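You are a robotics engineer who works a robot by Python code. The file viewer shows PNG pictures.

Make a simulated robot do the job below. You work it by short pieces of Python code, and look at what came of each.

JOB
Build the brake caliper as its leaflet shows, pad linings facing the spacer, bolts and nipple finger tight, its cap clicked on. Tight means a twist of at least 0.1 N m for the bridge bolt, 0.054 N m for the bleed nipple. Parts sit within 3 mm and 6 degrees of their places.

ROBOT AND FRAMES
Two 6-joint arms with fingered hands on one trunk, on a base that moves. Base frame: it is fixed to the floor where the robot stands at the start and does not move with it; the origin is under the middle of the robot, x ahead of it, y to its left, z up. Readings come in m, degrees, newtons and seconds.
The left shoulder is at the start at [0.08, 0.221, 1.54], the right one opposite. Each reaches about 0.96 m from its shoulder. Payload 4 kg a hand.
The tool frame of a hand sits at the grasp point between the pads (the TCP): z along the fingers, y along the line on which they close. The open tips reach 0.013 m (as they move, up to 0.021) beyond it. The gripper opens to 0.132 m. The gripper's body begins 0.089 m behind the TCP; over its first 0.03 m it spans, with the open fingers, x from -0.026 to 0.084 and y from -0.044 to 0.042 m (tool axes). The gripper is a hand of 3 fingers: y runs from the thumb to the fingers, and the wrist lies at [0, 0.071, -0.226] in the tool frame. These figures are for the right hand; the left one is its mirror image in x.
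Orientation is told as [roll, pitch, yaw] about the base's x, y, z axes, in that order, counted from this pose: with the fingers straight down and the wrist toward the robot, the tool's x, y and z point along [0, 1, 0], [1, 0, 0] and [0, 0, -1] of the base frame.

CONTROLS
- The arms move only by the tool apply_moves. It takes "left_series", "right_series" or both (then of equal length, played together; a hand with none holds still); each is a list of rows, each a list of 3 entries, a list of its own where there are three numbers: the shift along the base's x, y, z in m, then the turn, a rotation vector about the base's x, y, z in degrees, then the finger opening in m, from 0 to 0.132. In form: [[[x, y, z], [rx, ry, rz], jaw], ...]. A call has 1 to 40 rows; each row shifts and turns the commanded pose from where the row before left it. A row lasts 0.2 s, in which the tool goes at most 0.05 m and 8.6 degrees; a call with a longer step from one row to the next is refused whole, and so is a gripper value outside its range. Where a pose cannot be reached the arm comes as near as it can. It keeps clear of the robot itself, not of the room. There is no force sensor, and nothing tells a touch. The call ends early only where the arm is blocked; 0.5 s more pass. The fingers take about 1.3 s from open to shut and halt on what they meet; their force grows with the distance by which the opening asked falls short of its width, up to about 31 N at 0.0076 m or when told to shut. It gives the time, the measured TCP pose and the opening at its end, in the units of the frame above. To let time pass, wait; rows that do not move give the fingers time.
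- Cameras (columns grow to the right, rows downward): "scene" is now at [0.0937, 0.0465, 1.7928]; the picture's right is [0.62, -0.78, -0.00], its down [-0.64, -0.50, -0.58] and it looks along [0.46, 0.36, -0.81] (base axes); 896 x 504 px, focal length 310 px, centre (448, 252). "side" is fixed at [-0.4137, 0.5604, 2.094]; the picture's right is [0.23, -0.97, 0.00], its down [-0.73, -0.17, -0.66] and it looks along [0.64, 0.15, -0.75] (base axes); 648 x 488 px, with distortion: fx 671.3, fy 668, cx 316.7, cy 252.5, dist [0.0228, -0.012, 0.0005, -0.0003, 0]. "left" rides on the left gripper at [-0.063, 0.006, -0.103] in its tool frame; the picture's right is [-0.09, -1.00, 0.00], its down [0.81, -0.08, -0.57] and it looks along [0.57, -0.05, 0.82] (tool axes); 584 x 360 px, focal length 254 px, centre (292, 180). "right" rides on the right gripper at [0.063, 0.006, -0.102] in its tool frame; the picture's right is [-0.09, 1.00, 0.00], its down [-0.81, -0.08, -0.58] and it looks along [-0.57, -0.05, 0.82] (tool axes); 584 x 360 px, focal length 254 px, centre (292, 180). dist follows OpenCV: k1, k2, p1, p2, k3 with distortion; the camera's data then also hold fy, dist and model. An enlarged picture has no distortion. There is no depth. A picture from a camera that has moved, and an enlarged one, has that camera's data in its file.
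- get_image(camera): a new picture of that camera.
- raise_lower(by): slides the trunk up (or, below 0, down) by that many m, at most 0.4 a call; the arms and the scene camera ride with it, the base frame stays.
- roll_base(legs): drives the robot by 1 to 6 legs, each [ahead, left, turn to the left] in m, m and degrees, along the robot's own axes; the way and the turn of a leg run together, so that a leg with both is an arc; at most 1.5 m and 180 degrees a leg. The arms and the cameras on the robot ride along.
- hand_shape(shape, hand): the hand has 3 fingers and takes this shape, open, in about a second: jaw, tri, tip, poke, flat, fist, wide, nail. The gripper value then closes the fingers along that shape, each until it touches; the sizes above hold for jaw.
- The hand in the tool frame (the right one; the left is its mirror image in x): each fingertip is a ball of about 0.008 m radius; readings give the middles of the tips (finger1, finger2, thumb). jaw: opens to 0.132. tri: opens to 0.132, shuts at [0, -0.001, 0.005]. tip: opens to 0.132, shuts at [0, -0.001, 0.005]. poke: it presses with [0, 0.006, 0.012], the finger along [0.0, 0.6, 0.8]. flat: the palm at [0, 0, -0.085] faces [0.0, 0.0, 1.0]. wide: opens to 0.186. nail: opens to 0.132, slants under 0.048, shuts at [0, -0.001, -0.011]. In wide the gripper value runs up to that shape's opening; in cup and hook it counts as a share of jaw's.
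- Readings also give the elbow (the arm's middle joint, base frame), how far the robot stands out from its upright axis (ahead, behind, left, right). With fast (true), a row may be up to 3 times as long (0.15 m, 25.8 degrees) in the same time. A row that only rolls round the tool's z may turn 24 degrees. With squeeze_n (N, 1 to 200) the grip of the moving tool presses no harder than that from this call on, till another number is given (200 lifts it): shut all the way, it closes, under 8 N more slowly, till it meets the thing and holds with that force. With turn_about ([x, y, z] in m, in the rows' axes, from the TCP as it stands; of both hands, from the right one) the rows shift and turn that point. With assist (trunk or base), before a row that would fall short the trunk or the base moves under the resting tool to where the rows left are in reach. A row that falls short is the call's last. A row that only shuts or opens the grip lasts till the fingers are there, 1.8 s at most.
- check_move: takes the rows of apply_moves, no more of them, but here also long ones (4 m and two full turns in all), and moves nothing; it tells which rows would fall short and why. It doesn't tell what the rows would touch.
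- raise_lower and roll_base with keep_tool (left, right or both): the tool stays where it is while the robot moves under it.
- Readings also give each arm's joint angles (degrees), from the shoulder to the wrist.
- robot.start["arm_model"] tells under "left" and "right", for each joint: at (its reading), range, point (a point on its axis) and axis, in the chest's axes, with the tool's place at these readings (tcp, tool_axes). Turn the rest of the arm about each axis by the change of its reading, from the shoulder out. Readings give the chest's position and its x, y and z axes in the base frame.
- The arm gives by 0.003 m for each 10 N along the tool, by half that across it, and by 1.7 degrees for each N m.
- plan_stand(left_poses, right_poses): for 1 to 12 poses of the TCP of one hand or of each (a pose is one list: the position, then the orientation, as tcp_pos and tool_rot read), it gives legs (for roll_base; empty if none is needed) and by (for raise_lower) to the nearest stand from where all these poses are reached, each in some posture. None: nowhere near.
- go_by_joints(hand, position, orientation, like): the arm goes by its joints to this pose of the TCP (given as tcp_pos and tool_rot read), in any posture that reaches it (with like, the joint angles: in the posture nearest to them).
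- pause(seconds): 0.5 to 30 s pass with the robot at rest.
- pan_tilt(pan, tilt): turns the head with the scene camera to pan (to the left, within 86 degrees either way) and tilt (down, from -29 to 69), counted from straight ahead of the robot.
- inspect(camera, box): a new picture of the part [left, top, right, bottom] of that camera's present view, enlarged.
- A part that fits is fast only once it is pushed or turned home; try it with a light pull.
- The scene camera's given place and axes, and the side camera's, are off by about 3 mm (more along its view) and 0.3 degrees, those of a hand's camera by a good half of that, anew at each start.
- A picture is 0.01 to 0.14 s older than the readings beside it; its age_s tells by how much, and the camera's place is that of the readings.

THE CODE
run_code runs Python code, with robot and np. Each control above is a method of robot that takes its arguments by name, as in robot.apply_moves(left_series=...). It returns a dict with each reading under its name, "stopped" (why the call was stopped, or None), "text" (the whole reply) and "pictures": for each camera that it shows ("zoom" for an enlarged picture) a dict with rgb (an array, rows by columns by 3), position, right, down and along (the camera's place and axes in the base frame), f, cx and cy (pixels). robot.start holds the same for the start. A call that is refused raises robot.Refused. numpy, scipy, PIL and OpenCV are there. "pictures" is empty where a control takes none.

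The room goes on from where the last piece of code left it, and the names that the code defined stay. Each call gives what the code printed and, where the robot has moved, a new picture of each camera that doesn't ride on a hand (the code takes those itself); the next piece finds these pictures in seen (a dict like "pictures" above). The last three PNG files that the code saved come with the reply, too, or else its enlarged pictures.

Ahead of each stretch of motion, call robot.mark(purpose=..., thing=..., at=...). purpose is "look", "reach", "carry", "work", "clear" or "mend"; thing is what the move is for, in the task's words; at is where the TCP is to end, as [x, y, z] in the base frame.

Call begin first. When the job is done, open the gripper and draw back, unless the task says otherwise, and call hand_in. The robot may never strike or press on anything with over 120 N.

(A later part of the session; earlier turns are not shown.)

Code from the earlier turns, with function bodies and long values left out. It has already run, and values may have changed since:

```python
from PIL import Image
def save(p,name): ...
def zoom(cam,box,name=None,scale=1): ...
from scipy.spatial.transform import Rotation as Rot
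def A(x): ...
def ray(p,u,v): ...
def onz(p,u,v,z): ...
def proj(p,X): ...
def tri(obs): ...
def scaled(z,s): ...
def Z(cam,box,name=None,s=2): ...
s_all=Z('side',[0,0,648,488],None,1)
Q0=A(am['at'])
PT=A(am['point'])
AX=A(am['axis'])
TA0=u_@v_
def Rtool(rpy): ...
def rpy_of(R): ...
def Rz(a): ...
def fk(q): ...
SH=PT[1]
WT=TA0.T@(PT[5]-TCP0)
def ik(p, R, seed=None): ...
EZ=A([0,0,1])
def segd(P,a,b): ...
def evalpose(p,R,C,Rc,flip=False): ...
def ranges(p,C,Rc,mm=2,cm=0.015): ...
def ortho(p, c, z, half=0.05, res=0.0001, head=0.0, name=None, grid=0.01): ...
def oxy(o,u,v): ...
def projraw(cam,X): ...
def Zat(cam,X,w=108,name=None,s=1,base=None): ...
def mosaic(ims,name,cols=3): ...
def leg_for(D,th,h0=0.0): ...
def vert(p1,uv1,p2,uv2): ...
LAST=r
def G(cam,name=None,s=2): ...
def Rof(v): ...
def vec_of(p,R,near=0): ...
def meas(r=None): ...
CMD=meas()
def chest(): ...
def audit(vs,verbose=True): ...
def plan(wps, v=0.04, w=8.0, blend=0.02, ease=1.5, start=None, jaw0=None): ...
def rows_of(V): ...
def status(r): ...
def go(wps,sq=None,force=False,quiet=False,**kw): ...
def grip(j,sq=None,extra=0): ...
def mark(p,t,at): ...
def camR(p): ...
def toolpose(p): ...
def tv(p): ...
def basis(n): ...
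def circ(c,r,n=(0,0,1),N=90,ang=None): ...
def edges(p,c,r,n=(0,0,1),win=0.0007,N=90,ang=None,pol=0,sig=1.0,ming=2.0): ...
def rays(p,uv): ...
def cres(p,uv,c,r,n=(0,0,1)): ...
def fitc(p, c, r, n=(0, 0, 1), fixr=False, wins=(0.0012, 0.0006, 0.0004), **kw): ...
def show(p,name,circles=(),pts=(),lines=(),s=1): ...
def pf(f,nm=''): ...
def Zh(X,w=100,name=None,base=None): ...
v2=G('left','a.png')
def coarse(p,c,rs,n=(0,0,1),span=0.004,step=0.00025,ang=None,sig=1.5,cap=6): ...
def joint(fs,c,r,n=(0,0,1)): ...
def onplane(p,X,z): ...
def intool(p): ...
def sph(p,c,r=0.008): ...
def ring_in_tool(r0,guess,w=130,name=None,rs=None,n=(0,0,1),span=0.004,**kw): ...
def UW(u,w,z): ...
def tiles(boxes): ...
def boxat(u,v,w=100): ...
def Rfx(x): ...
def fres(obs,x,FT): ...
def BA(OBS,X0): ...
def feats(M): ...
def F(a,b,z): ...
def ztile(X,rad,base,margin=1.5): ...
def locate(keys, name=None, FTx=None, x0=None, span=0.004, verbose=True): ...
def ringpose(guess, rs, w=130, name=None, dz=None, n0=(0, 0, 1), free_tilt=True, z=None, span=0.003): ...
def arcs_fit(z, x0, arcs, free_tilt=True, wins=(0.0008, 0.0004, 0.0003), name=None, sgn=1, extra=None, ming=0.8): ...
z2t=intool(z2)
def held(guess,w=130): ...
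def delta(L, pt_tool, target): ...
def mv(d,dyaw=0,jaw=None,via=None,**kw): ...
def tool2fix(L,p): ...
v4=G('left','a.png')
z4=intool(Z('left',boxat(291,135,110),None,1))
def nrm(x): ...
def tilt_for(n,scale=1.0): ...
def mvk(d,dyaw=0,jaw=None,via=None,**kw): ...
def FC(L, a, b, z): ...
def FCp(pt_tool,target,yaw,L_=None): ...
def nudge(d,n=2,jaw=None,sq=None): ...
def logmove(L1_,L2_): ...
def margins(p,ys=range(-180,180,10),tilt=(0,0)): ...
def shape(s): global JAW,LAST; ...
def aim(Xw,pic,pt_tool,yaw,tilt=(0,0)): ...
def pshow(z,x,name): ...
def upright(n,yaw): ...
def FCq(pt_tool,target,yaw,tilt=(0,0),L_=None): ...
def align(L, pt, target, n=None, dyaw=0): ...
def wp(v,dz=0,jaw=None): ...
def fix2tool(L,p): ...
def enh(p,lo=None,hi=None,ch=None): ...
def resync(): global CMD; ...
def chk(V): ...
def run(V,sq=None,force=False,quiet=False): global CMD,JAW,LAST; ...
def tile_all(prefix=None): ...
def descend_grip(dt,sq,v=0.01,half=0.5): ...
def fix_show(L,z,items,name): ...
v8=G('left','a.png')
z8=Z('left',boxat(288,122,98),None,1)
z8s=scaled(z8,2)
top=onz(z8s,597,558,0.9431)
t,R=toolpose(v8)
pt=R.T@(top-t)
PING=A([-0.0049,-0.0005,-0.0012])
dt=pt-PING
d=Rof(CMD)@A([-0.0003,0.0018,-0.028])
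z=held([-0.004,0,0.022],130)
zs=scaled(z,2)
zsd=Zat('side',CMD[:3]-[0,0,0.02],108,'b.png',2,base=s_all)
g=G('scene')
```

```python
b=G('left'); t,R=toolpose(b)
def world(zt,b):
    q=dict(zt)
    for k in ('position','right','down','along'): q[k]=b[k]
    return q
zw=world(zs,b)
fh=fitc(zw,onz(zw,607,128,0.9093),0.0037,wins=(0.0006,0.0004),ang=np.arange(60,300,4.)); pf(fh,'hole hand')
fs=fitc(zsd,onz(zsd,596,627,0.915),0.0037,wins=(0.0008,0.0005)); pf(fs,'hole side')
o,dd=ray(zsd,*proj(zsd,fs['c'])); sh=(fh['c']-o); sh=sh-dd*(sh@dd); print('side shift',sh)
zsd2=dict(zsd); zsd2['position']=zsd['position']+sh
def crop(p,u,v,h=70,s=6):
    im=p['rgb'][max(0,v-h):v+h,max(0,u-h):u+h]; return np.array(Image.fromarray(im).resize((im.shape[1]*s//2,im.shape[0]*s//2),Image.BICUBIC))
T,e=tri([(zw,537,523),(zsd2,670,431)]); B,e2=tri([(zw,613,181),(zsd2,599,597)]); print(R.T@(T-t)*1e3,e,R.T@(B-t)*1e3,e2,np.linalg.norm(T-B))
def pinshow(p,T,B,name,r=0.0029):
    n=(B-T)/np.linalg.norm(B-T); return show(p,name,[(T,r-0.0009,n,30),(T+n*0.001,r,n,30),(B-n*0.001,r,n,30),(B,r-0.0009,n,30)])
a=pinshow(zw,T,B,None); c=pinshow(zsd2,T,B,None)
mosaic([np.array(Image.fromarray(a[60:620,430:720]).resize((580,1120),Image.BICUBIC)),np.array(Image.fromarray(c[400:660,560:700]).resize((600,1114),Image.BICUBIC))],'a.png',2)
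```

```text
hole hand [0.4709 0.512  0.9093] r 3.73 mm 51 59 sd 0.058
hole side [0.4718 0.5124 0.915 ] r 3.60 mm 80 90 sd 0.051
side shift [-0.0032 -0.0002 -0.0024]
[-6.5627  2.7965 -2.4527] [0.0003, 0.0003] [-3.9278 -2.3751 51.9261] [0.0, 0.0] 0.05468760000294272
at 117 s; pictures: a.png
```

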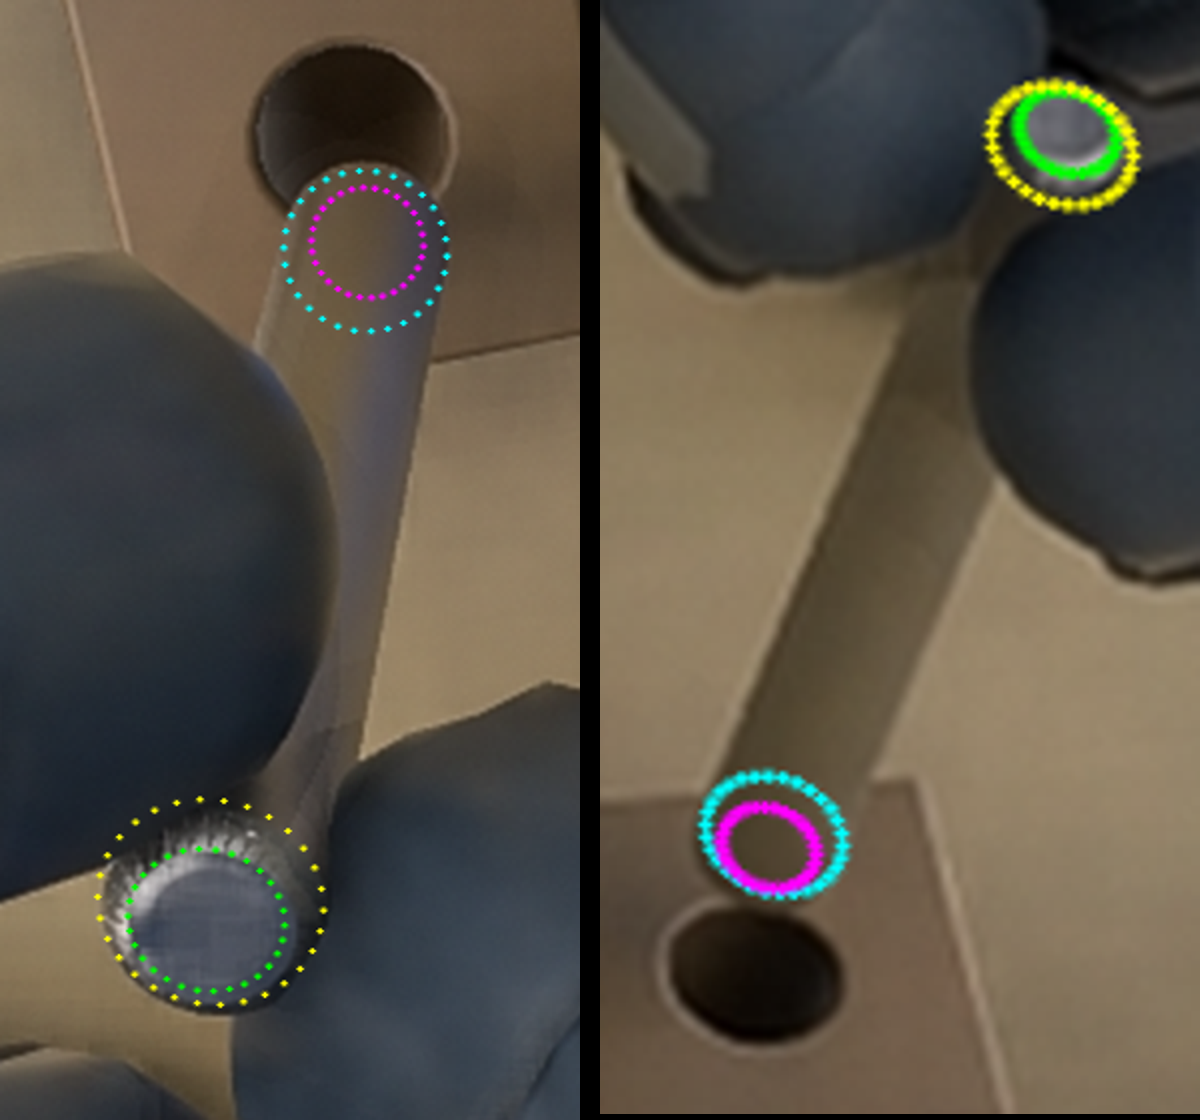

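```python
def pinpose(zt,uvT,uvB,zT=-0.0013,Lp=0.055):
    T=onz(zt,*uvT,zT); o,dd=ray(zt,*uvB); w=o-T; bq=w@dd; s=-bq+np.sqrt(bq*bq-(w@w-Lp*Lp)); B=o+dd*s
    n=(B-T)/Lp; print('top',(T*1e3).round(2),'bot',(B*1e3).round(2),'tilt',np.degrees(n[:2]).round(2)); return T,B,n
Tp,Bp,n=pinpose(zs,(537,527),(612,177)); PBOX=[0,0,0]
yaw=-92; tl=upright(n,yaw); HL=A([0.029,0.014,0]); HR=A([0.029,-0.014,0])
tgt=FCq(Bp,HL+[0,0,0.007],yaw,tl)
V=plan([(CMD[0]+0.005,CMD[1]+0.02,1.01,-88),(*UW(0.74,0.55,1.025),-90,None,*tl),(tgt[0],tgt[1],1.02,yaw,None,*tl),(*tgt,yaw,None,*tl)],blend=0.03,v=0.04)
print(len(V),audit(V),chk(V)); run(V)
L=locate(['nip','earL','earR','pinL','pinR','postL','postR'])
def pinview(L,H,name='a.png'):
    z=held([-0.004,0,0.022],130); zs=scaled(z,2)
    im=pinshow(zs,Tp,Bp,None); q=dict(zs); q['rgb']=im
    show(q,name,[(fix2tool(L,H),0.00335,L['R'].T@EZ,24)]); return zs
zs=pinview(L,HL); print(delta(L,Bp,HL)*1e3)
```

```text
top [-5.51  2.5  -1.3 ] bot [-3.63 -2.35 53.45] tilt [ 1.96 -5.05]
Traceback (most recent call last):
  File "code19", line 18, in audit
    p=v[:3];R=Rof(v); e=evalpose(p,R,C,Rc)
                        ~~~~~~~~^^^^^^^^^^
  File "code10", line 8, in evalpose
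    s=ik(Rc.T@(p-C),Rc.T@R)
  File "code9", line 28, in ik
    q=A([q1,q2,0,q4,0,Q0[5],Q0[6]]); _,Rb,_=fk(q)
  File "code6", line 6, in A
    def A(x): return np.array(x,float)
                     ~~~~~~~~^^^^^^^^^
ValueError: setting an array element with a sequence. The requested array has an inhomogeneous shape after 1 dimensions. The detected shape was (7,) + inhomogeneous part.
at 117 s; pictures: none, as the robot has not moved
```

```python
def make_ik():
    L1=np.linalg.norm(PT[3]-PT[1]); L2=np.linalg.norm(PT[5]-PT[3])
    e1=np.degrees(np.arctan2((PT[3]-PT[1])[2],(PT[3]-PT[1])[0])); e2=np.degrees(np.arctan2((PT[5]-PT[3])[2],(PT[5]-PT[3])[0]))
    a5,a6,a7=[AX[i]/np.linalg.norm(AX[i]) for i in (4,5,6)]
    def ik(p,R,seed=None):
        W=p+R@WT; d=W-SH; q1=np.degrees(np.arctan2(d[1],d[0])); h=np.hypot(d[0],d[1]); D=np.linalg.norm(d)
        if D>L1+L2-1e-4: return []
        a=np.degrees(np.arccos((L1**2+D*D-L2**2)/(2*L1*D))); b=np.degrees(np.arccos((L2**2+D*D-L1**2)/(2*L2*D)))
        el=np.degrees(np.arctan2(d[2],h)); q2=Q0[1]+(el-a-e1); q4=Q0[3]+((el+b)-(el-a))-(e2-e1)
        q=A([q1,q2,0,q4,0,Q0[5],Q0[6]]); _,Rb,_=fk(q); Mx=(Rb@TA0.T).T@R@TA0.T
        t=Mx@a7; sols=[]; ang=np.degrees(np.arccos(np.clip(a5@t,-1,1)))
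        for q6 in (-ang,ang):
            R6=Rot.from_rotvec(a6*np.radians(q6-Q0[5])).as_matrix(); s=R6@a7
            sp=s-a5*(s@a5); tp=t-a5*(t@a5); q5=np.degrees(np.arctan2(a5@np.cross(sp,tp),sp@tp))
            R5=Rot.from_rotvec(a5*np.radians(q5)).as_matrix(); R7=(R5@R6).T@Mx
            sols.append(A([q1,q2,0,q4,q5,q6,np.degrees(Rot.from_matrix(R7).as_rotvec()@a7)+Q0[6]]))
        return sols
    return ik
ik=make_ik()
print(len(V),audit(V),chk(V)); run(V)
L=locate(['nip','earL','earR','pinL','pinR','postL','postR'])
def pinview(L,H,name='a.png'):
    z=held([-0.004,0,0.022],130); zs=scaled(z,2)
    im=pinshow(zs,Tp,Bp,None); q=dict(zs); q['rgb']=im
    show(q,name,[(fix2tool(L,H),0.00335,L['R'].T@EZ,24)]); return zs
zs=pinview(L,HL); print(delta(L,Bp,HL)*1e3)
```

```text
14 {'joint': (17.085, 0), 'elbow': (47.154, 13), 'leaf': (0.093, 8), 'camleaf': (0.058, 8), 'post': (0.094, 8), 'wall': (0.054, 13)} ok
t 121.6 stop None | tcp [0.575  0.9603 0.9892] tilt [-4.83  1.97] yaw -92.08 | meas-cmd mm [-0.6  0.4  1.9] [ 0.16 -0.17 -0.08] | open 0.0 trunk 1.5789
fix [ 0.5488  0.9315  0.9299 -0.236   0.116  32.3788] 
 tool in fixture mm [36.51 12.25 60.43] [  -2.91    4.16 -124.53] {'nip': (59, 0.027), 'earL': (90, 0.016), 'earR': (90, 0.011), 'pinL': (87, 0.024), 'pinR': (17, 0.039), 'postL': (90, 0.033), 'postR': (10, 0.144)}
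[-1.9192 -0.6918 -7.102 ]
at 122 s; pictures: scene, side, a.png
```

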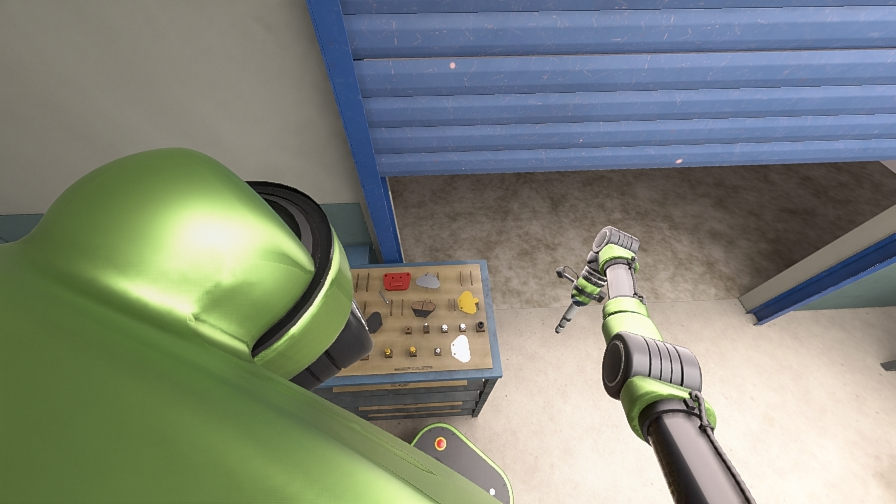

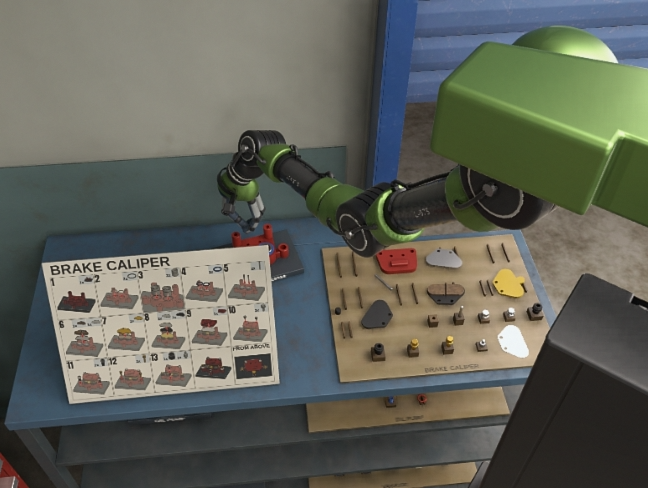

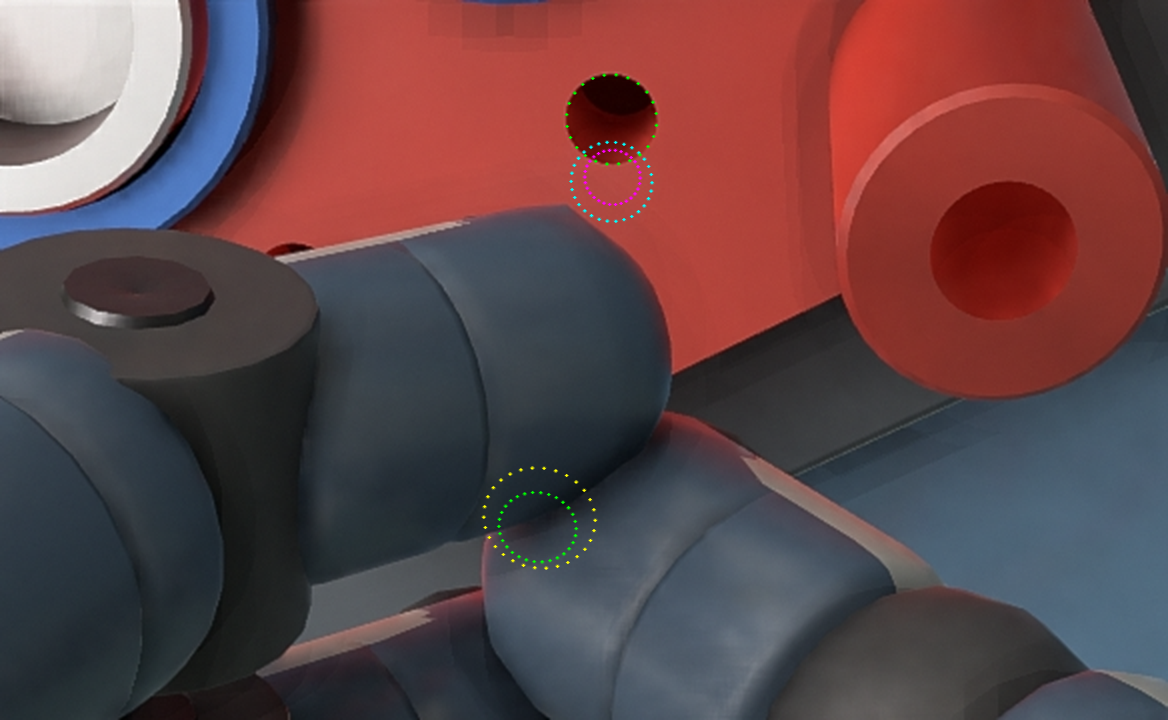

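```python
print(LAST['left_fingertips'])
zsd=Z('side',[335,250,443,331],'a.png',2)
g=G('scene'); zsc=Zat('scene',[0.54,0.63,0.89],150,'b.png',1.5,base=g)
```

```text
[[-0.0119, 0.0032, 0.0035], [0.0122, 0.0038, 0.0031], [-0.0002, -0.0053, 0.002]]
at 122 s; pictures: a.png, b.png
```

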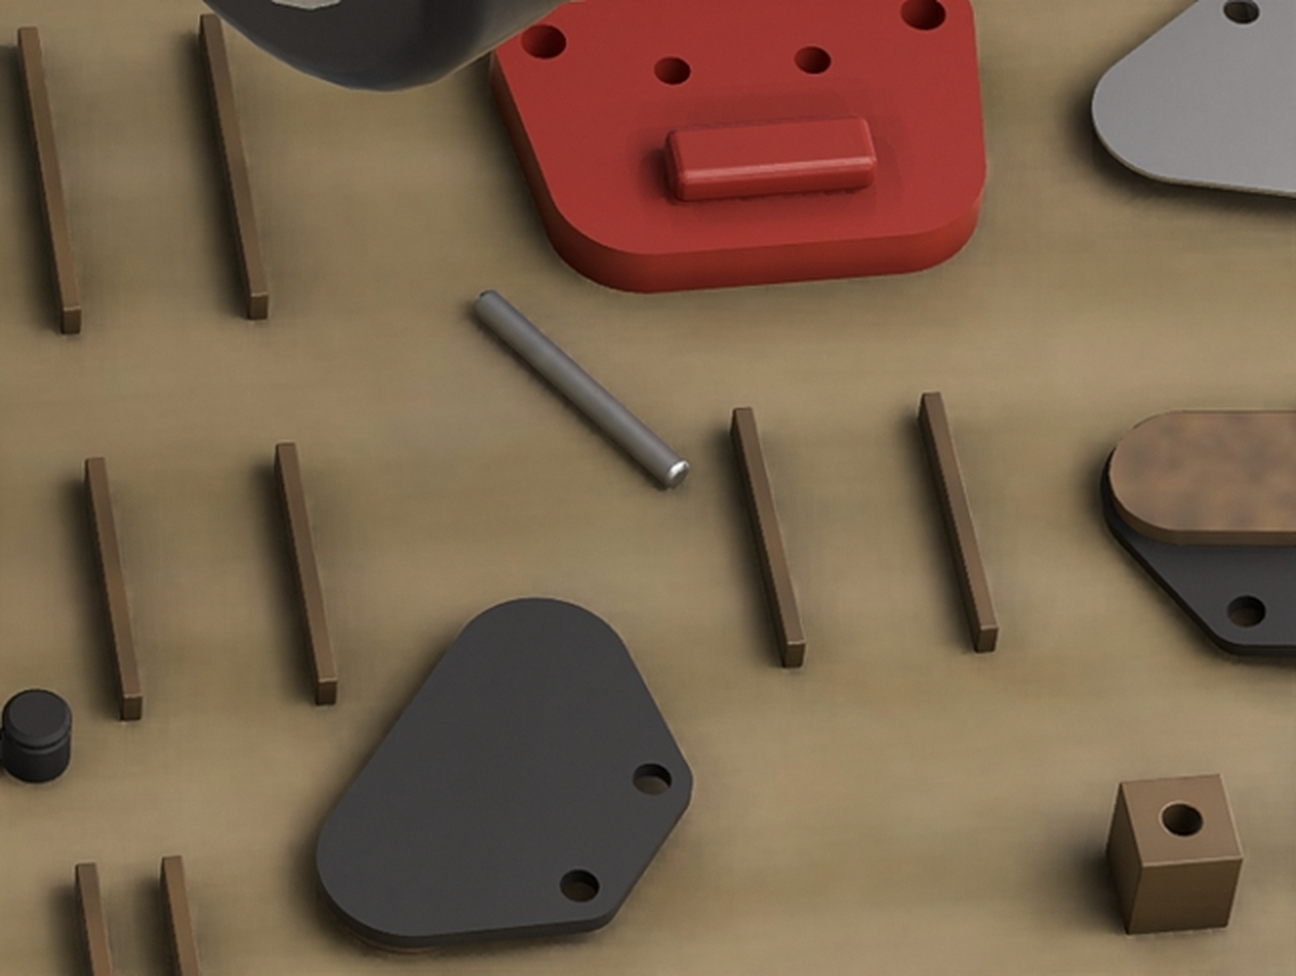

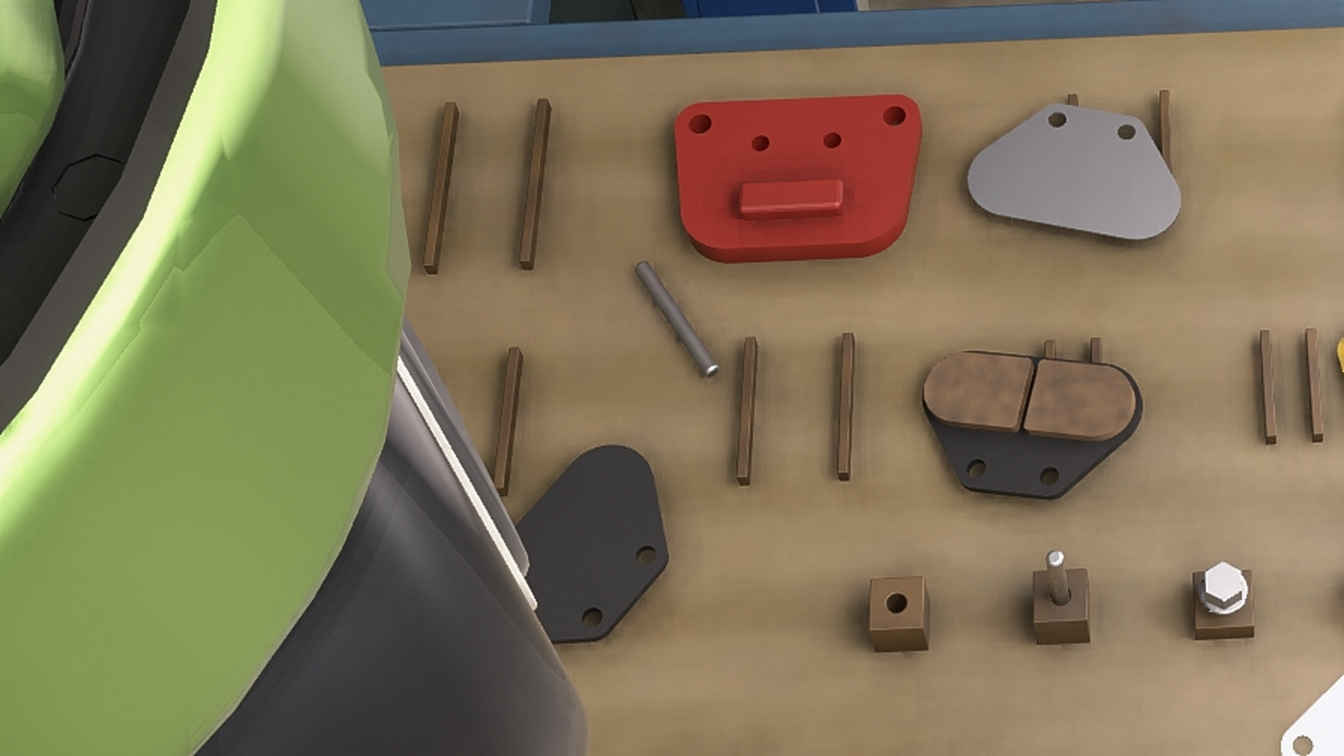

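```python
import inspect as _ins
p_side=G('side','a.png'); p_scene=G('scene','b.png'); p_left=G('left','c.png')
```

```text
at 122 s; pictures: a.png, b.png, c.png
```

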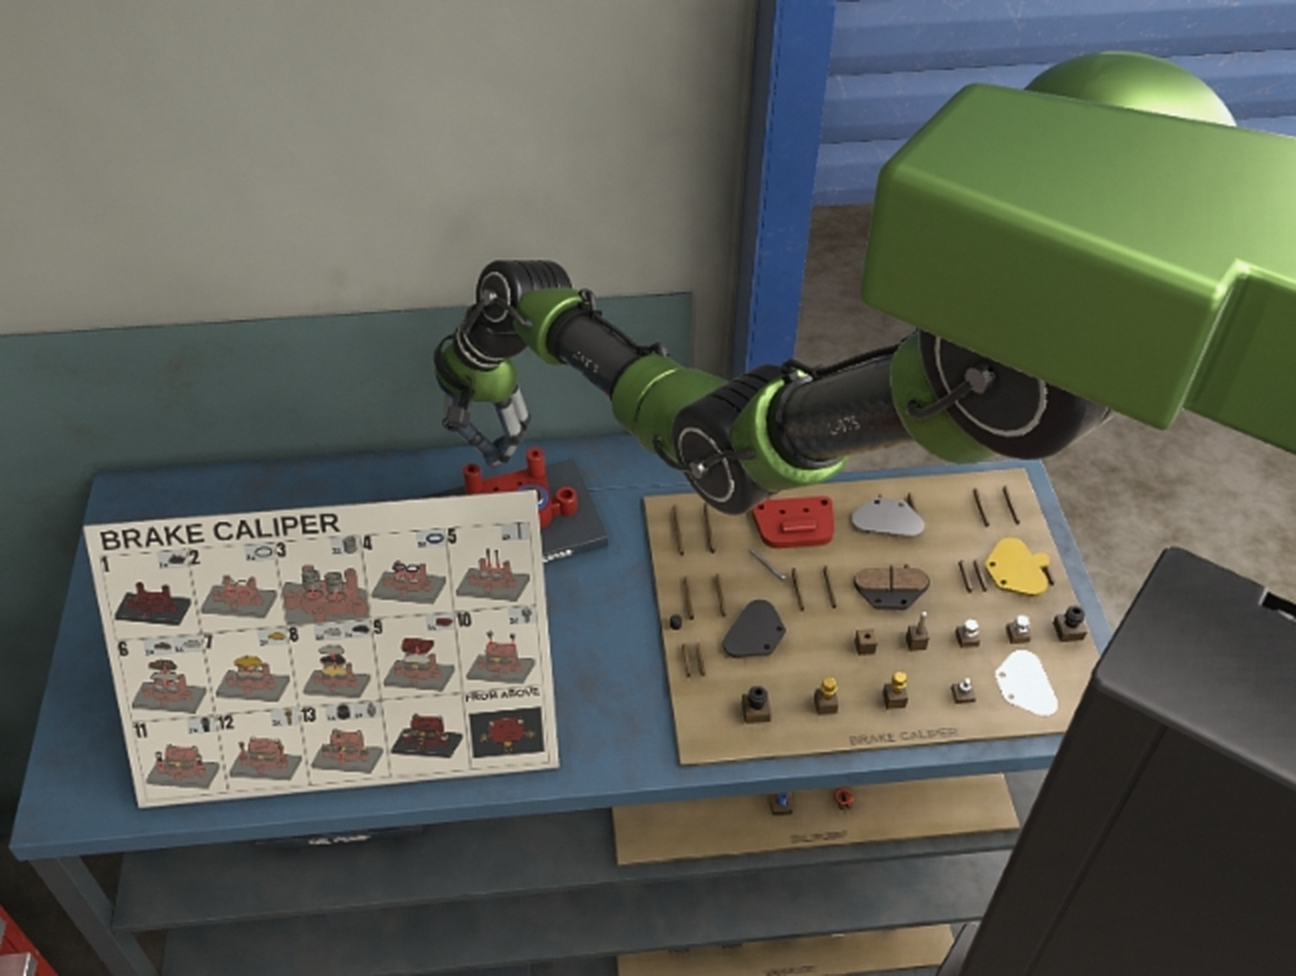

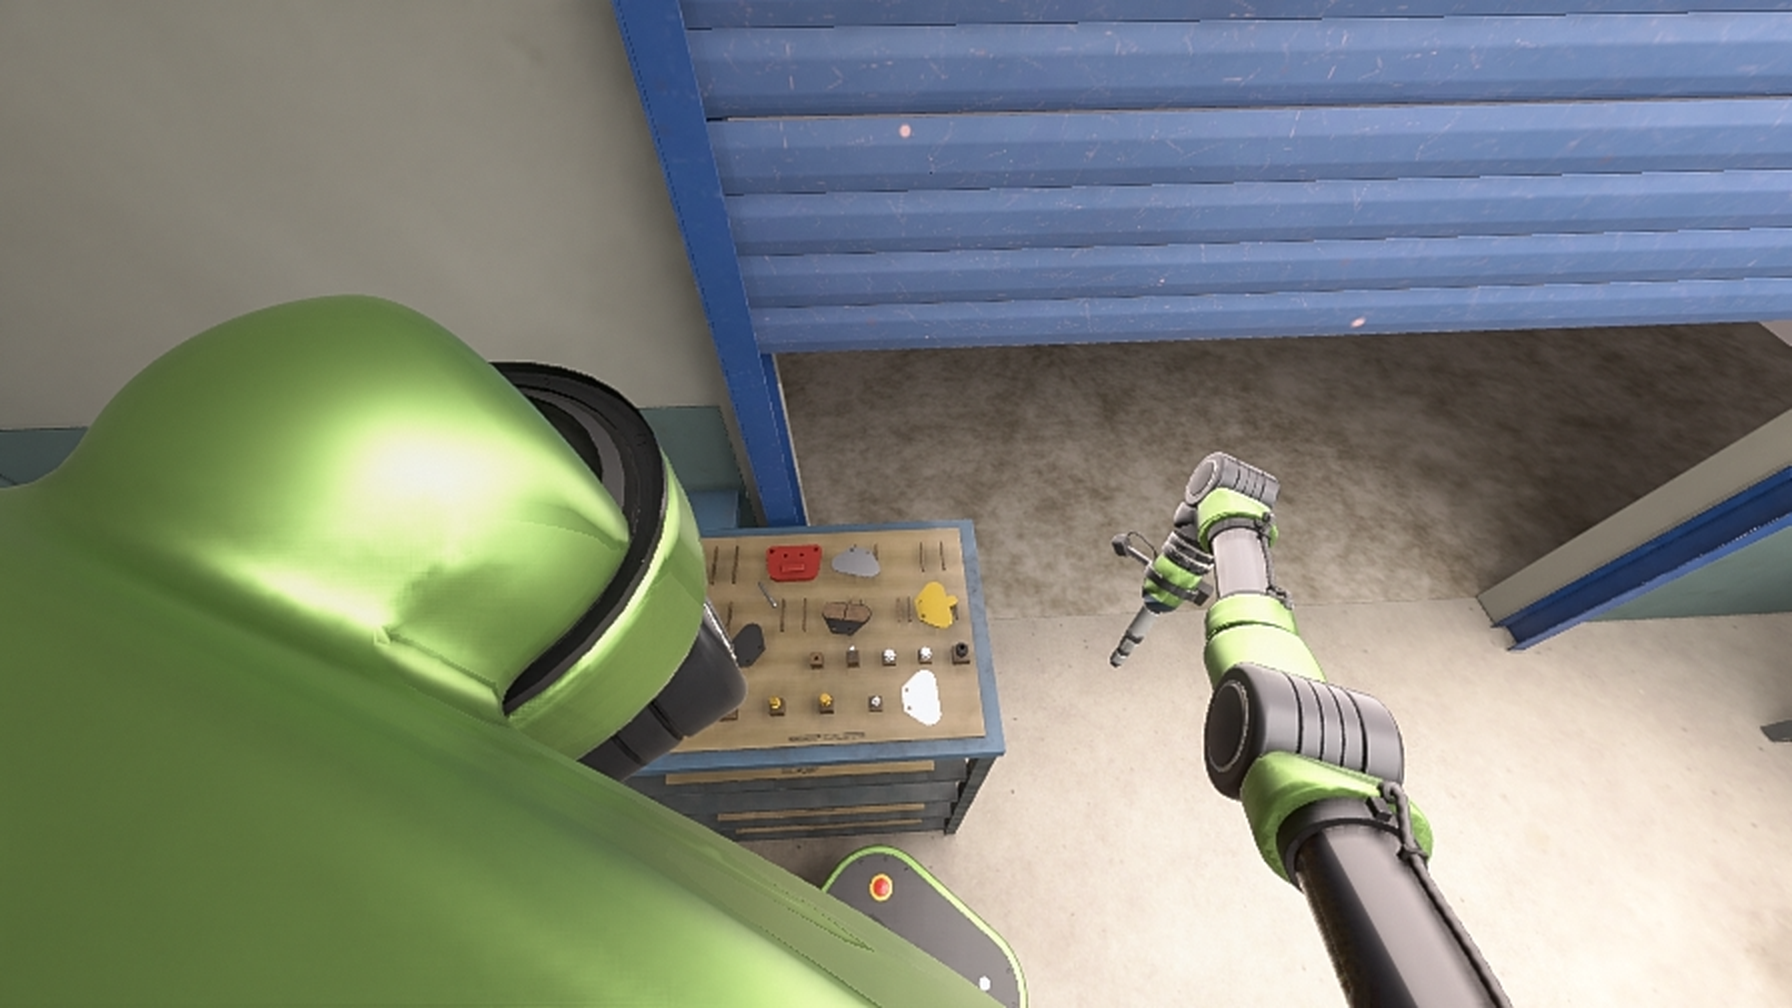

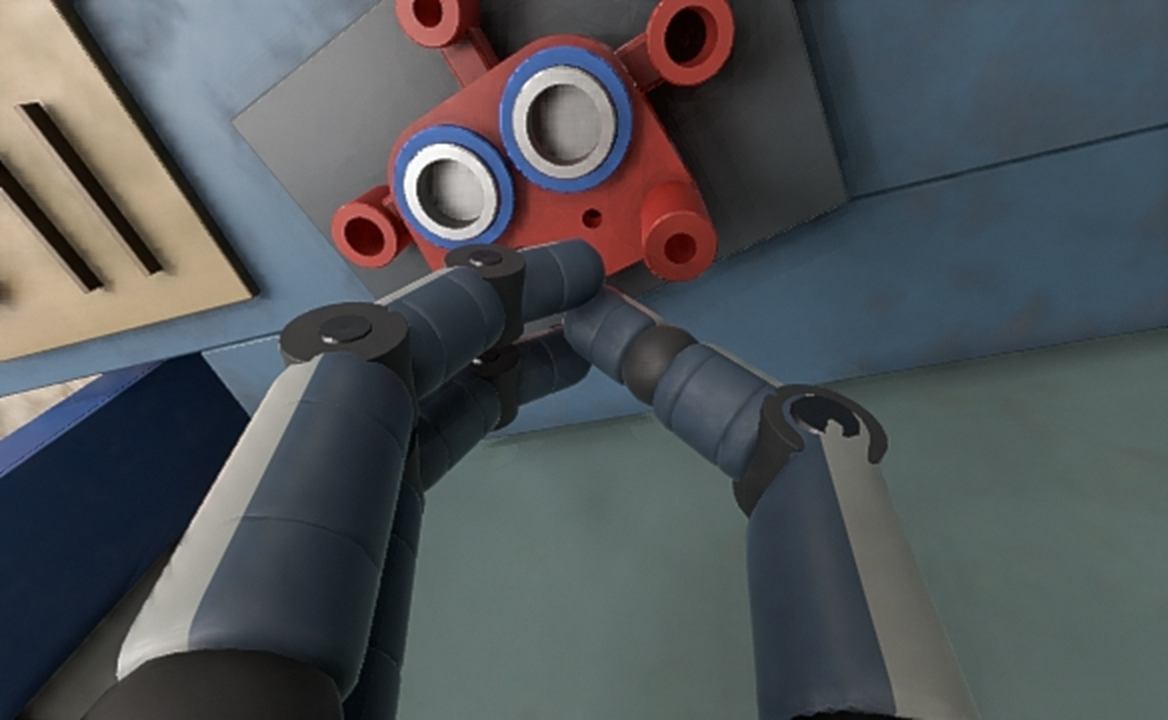

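```python
def ispic(v): return isinstance(v,dict) and 'rgb' in v
L_=[]
for k,v in list(globals().items()):
    if ispic(v): L_.append((k,v['rgb'].shape[:2],round(float(v['f'])),np.round(v['position'],3).tolist()))
    elif isinstance(v,dict) and v and all(ispic(x) for x in v.values()): print('dict',k,list(v.keys()))
for l in L_: print(l)
import os
print(sorted(os.listdir('.'))[:200])
```

```text
dict seen ['scene', 'side']
dict SZ ['seal1', 'seal2', 'pist1', 'pist2', 'boot1', 'boot2', 'pin1', 'pin2', 'shim1', 'shim2', 'padA', 'padB', 'spacer', 'bridge', 'bolt1', 'bolt2', 'sl1', 'sl2', 'gp1', 'gp2', 'nip', 'cap']
dict OO ['shim1', 'shim2', 'padA', 'padB', 'spacer', 'bridge']
dict V3 ['nip', 'earL', 'earR', 'boreL', 'boreR', 'pinL', 'postL']
dict VP2 ['gp2', 'nip', 'pin1', 'pin2', 'pist']
dict V6 ['padA', 'shim1', 'spacer', 'boot2', 'pins', 'padB', 'bridge']
dict V7 ['shim1', 'b']
dict V8 ['padB', 'shim2', 'nip', 'bolts']
('z', (360, 584), 1131, [-0.063, 0.006, -0.103])
('s_fix', (976, 1296), 8041, [-0.414, 0.56, 2.094])
('c_fix', (756, 1344), 2754, [0.094, 0.046, 1.793])
('s_m1', (976, 1296), 8049, [-0.414, 0.56, 2.094])
('b', (360, 584), 254, [0.412, 0.502, 1.073])
('c2', (756, 1344), 2601, [0.094, 0.046, 1.793])
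('c3', (756, 1344), 2601, [0.094, 0.046, 1.793])
('c4', (756, 1344), 2601, [0.094, 0.046, 1.793])
('s_all', (488, 648), 669, [-0.414, 0.56, 2.094])
('s_l', (488, 648), 1713, [-0.414, 0.56, 2.094])
('s_m', (488, 648), 1678, [-0.414, 0.56, 2.094])
('pl', (360, 584), 254, [0.685, 0.158, 1.102])
('sc0', (504, 896), 310, [0.094, 0.046, 1.793])
('p', (360, 584), 1517, [0.407, 0.504, 1.071])
('zb', (756, 1344), 1342, [0.094, 0.046, 1.793])
('zs', (720, 1168), 2263, [-0.063, 0.006, -0.103])
('d1', (732, 972), 3824, [-0.414, 0.56, 2.094])
('d2', (605, 1075), 1657, [0.094, 0.046, 1.793])
('v0', (360, 584), 254, [0.746, 0.171, 1.142])
('g', (504, 896), 310, [0.157, 0.293, 1.832])
('sc1', (504, 896), 310, [0.158, 0.29, 1.832])
('sc_a', (756, 1344), 2775, [0.158, 0.29, 1.832])
('v1', (360, 584), 254, [0.427, 0.315, 1.08])
('z1', (720, 1168), 1565, [0.427, 0.315, 1.08])
('z1s', (720, 1168), 3034, [0.427, 0.315, 1.08])
('c1_shim', (360, 584), 1517, [0.427, 0.315, 1.08])
('c1_sp', (360, 584), 1517, [0.427, 0.315, 1.08])
('c1_seal', (720, 1168), 3034, [0.427, 0.315, 1.08])
('v2', (360, 584), 254, [0.425, 0.314, 1.022])
('z2', (360, 584), 1144, [0.425, 0.314, 1.022])
('ph', (360, 584), 1517, [0.425, 0.314, 1.022])
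('ps', (360, 584), 1144, [0.425, 0.314, 1.022])
('c2_shim', (360, 584), 1517, [0.425, 0.314, 1.022])
('pv', (360, 584), 254, [0.425, 0.314, 1.022])
('zf', (720, 1168), 1833, [0.425, 0.314, 1.022])
('zt', (720, 1168), 2287, [0.425, 0.314, 1.022])
('v3', (360, 584), 254, [0.478, 0.907, 1.09])
('z2t', (360, 584), 1144, [-0.063, 0.006, -0.103])
('v4', (360, 584), 254, [0.516, 0.656, 1.034])
('v4t', (360, 584), 254, [-0.063, 0.006, -0.103])
('z4', (360, 584), 1348, [-0.063, 0.006, -0.103])
('c4b', (360, 584), 573, [0.516, 0.656, 1.034])
('c4c', (360, 584), 1478, [0.516, 0.656, 1.034])
('m1', (756, 1344), 2754, [0.157, 0.293, 1.832])
('v5', (360, 584), 254, [0.318, 0.595, 1.07])
('z5', (360, 584), 1348, [0.318, 0.595, 1.07])
('c5_sl', (360, 584), 1238, [0.318, 0.595, 1.07])
('c5_boot', (360, 584), 1144, [0.318, 0.595, 1.07])
('v6', (360, 584), 254, [0.441, 0.601, 1.08])
('z6', (360, 584), 1144, [0.441, 0.601, 1.08])
('z6s', (720, 1168), 2287, [0.441, 0.601, 1.08])
('ss', (488, 648), 1678, [-0.414, 0.56, 2.094])
('v8', (360, 584), 254, [0.407, 0.504, 1.071])
('z8', (360, 584), 1517, [0.407, 0.504, 1.071])
('z8s', (720, 1168), 3034, [0.407, 0.504, 1.071])
('zsd', (976, 1296), 8049, [-0.414, 0.56, 2.094])
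('zsc', (756, 1344), 2775, [0.157, 0.293, 1.832])
('zw', (720, 1168), 2263, [0.412, 0.502, 1.073])
('zsd2', (976, 1296), 8049, [-0.417, 0.56, 2.092])
('p_side', (488, 648), 671, [-0.414, 0.56, 2.094])
('p_scene', (504, 896), 310, [0.157, 0.293, 1.832])
('p_left', (360, 584), 254, [0.514, 0.967, 1.095])
['.link', '.mark', '.new', '.shown', 'a.png', 'b.png', 'c.png', 'leaf.png', 'mat.png', 'now.json', 'pics', 'printed.txt']
at 122 s; pictures: none, as the robot has not moved
```

```python
mosaic([z2t['rgb'],z4['rgb'],v4['rgb'],v2['rgb'],z['rgb'],G('right')['rgb']],'a.png',cols=2)
zz=Z('left',[230,90,390,190],'b.png',s=2)
print(len(os.listdir('pics')), sorted(os.listdir('pics'))[:10])
```

```text
1030 ['000_left.json', '000_left.png', '000_right.json', '000_right.png', '000_scene.json', '000_scene.png', '000_side.json', '000_side.png', '001_scene.json', '001_scene.png']
at 122 s; pictures: a.png, b.png
```

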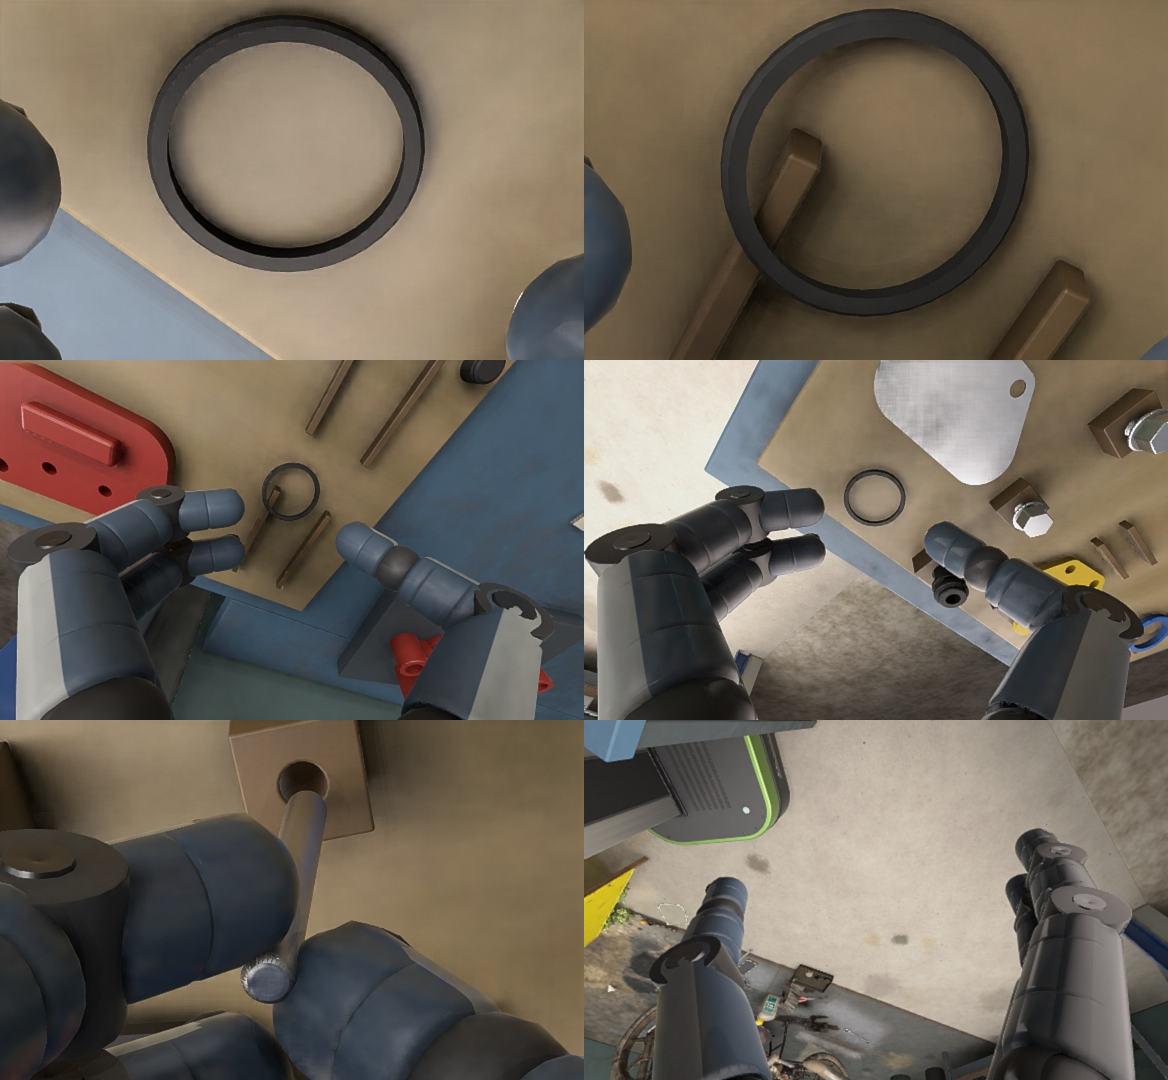

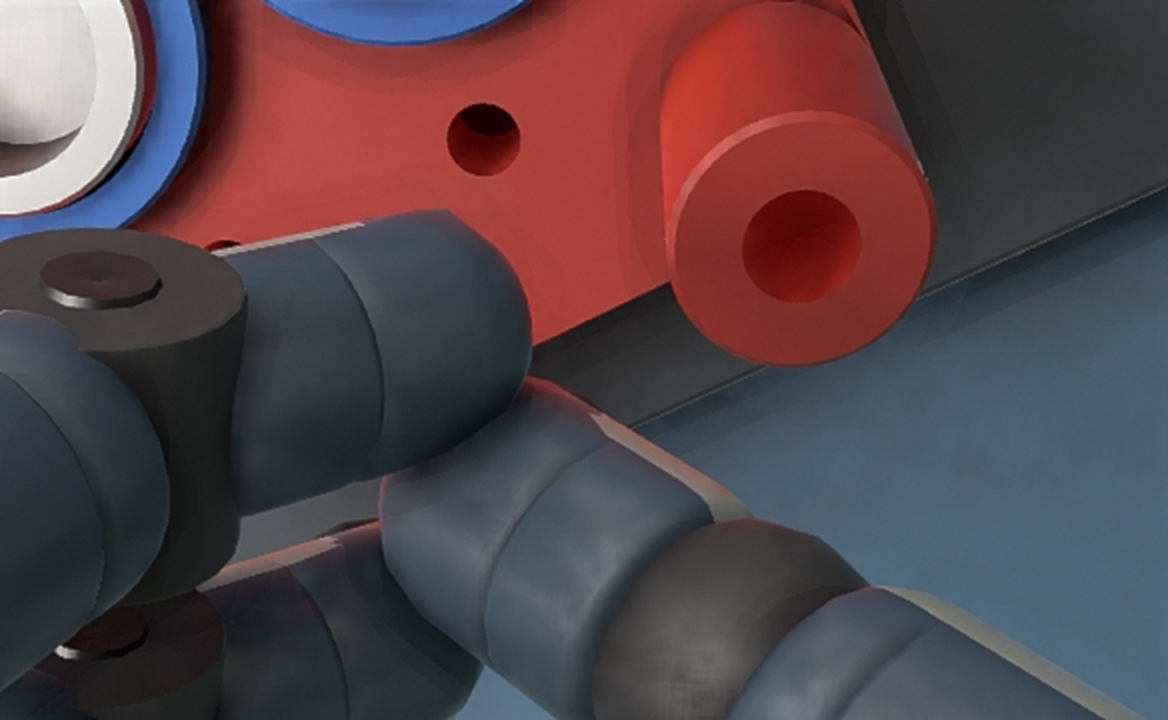

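```python
from PIL import Image
fs=sorted(f for f in os.listdir('pics') if f.endswith('_left.png'))
print(len(fs),fs[-70:])
ims=[]
import cv2
for f in fs[-36:]:
    im=np.array(Image.open('pics/'+f).convert('RGB').resize((292,180)))
    im=cv2.putText(im.copy(),f[:4],(3,16),cv2.FONT_HERSHEY_SIMPLEX,0.55,(255,255,0),2)
    ims.append(im)
mosaic(ims,'a.png',cols=6)
```

```text
97 ['190_left.png', '196_left.png', '200_left.png', '206_left.png', '210_left.png', '216_left.png', '223_left.png', '229_left.png', '231_left.png', '234_left.png', '238_left.png', '243_left.png', '250_left.png', '254_left.png', '259_left.png', '263_left.png', '268_left.png', '271_left.png', '276_left.png', '280_left.png', '285_left.png', '288_left.png', '293_left.png', '298_left.png', '299_left.png', '302_left.png', '345_left.png', '346_left.png', '355_left.png', '361_left.png', '368_left.png', '373_left.png', '380_left.png', '385_left.png', '390_left.png', '395_left.png', '398_left.png', '404_left.png', '426_left.png', '431_left.png', '436_left.png', '442_left.png', '443_left.png', '451_left.png', '456_left.png', '462_left.png', '467_left.png', '473_left.png', '477_left.png', '483_left.png', '484_left.png', '488_left.png', '491_left.png', '497_left.png', '503_left.png', '509_left.png', '514_left.png', '520_left.png', '525_left.png', '531_left.png', '535_left.png', '537_left.png', '550_left.png', '559_left.png', '563_left.png', '568_left.png', '574_left.png', '578_left.png', '586_left.png', '594_left.png']
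at 122 s; pictures: a.png
```

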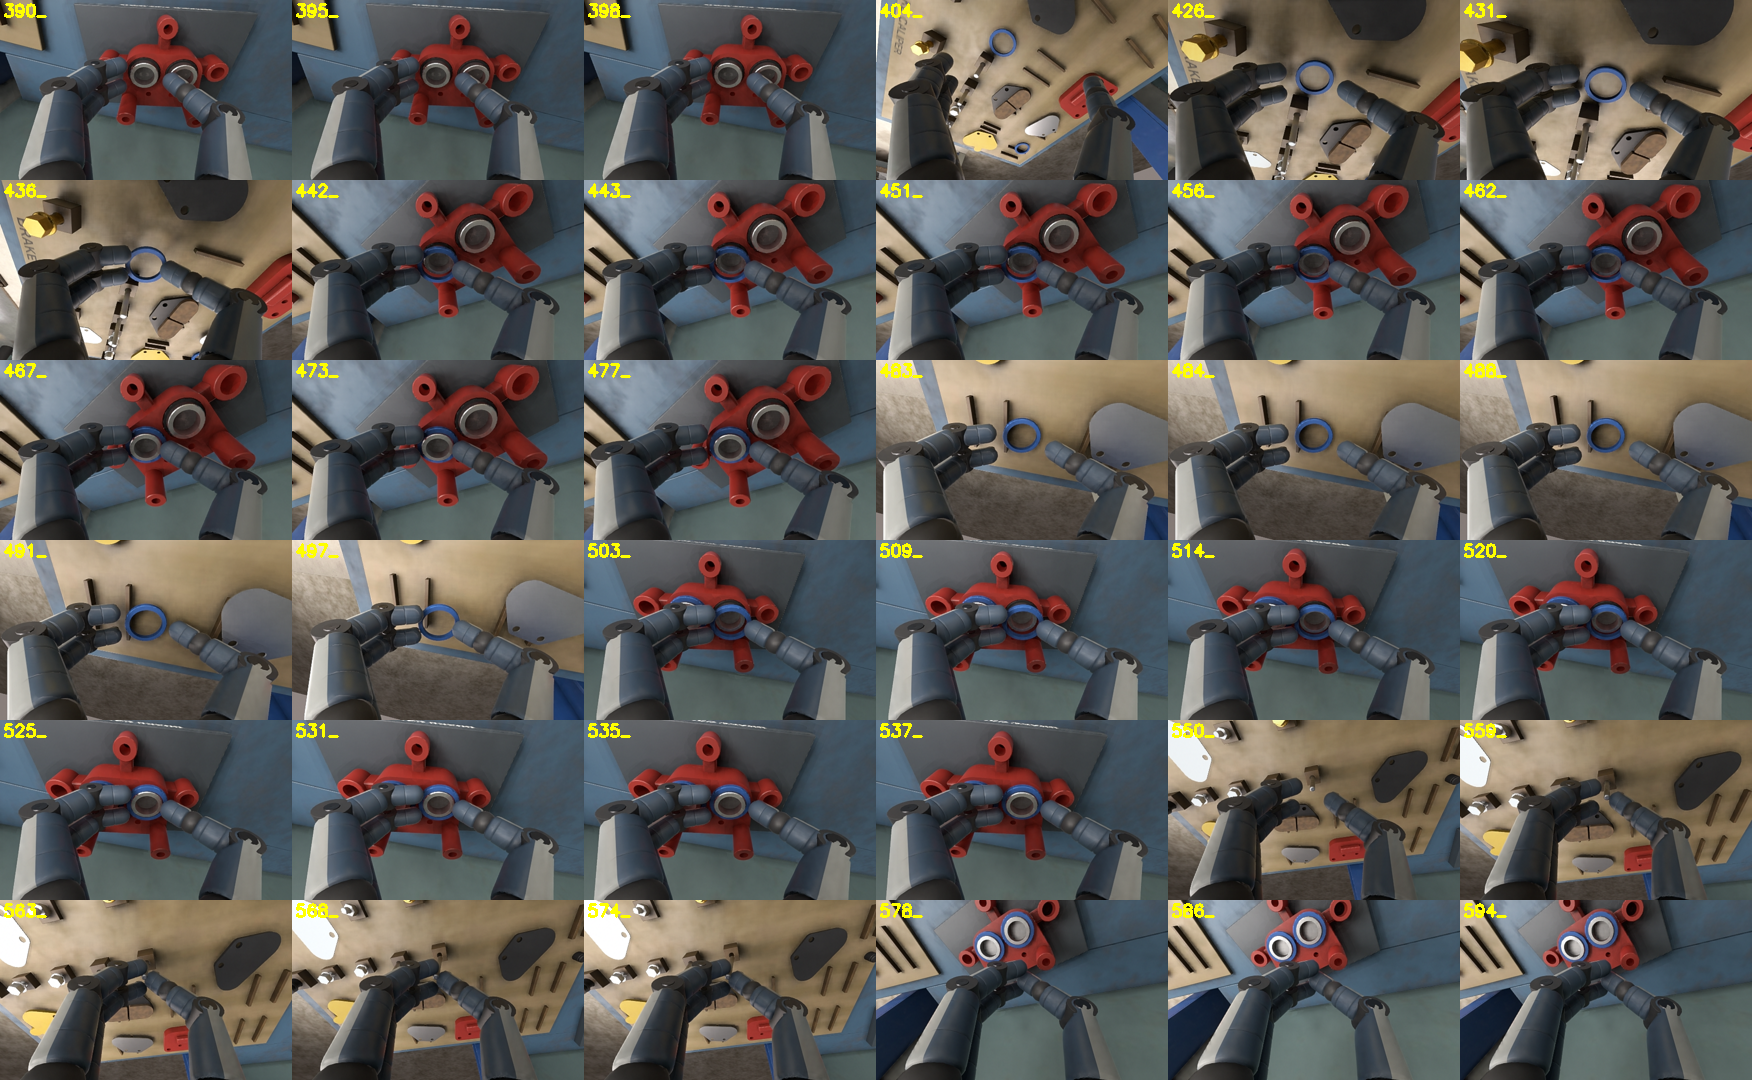

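```python
import json
fs=sorted(f for f in os.listdir('pics') if f.endswith('.json') and 548<=int(f.split('_')[0])<=580)
for f in fs:
    j=json.load(open('pics/'+f)); print(f,{k:(np.round(v,4).tolist() if k in('position',) else v) for k,v in j.items() if k in('position','time','age_s','f','t')})
print(json.load(open('pics/574_left.json')))
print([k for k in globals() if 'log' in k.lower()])
```

```text
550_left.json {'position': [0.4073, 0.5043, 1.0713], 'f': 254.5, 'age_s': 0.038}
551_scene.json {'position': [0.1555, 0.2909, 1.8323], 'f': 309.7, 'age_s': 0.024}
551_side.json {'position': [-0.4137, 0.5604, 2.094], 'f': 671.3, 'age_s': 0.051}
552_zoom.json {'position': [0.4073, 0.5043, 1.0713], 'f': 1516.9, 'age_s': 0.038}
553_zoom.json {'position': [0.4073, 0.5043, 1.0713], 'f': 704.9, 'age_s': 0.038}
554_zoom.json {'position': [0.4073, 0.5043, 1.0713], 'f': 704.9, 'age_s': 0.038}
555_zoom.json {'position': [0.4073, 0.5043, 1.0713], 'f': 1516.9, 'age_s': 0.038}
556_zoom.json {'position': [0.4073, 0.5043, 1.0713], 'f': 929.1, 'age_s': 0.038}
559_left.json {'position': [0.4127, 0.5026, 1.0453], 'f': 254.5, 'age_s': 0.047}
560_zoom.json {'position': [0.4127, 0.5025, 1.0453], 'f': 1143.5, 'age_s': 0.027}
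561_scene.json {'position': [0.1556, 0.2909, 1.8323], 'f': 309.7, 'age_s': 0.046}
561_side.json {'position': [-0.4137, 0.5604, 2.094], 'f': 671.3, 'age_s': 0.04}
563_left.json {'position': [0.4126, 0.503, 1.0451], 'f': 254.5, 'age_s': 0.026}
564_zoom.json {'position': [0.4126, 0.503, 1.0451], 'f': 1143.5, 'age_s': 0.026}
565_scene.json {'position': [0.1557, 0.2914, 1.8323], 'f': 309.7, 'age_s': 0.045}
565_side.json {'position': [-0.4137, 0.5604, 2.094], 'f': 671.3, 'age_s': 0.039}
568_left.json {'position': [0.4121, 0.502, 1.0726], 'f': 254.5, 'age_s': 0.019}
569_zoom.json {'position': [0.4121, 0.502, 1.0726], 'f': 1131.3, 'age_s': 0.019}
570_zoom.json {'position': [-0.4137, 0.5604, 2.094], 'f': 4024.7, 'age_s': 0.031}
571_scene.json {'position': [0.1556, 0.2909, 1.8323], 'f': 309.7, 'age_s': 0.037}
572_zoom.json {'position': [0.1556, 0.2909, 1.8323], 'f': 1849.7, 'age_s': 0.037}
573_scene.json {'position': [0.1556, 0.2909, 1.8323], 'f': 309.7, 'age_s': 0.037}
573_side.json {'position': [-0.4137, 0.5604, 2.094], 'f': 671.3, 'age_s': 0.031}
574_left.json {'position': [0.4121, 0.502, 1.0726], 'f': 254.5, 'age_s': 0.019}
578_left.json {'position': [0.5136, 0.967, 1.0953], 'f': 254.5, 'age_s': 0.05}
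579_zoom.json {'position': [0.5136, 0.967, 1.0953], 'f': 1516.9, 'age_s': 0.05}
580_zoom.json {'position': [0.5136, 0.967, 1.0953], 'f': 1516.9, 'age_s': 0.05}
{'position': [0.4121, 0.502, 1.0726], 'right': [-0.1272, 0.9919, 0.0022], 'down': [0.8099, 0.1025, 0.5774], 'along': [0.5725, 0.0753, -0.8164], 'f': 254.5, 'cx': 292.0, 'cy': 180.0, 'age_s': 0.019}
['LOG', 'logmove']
at 122 s; pictures: none, as the robot has not moved
```

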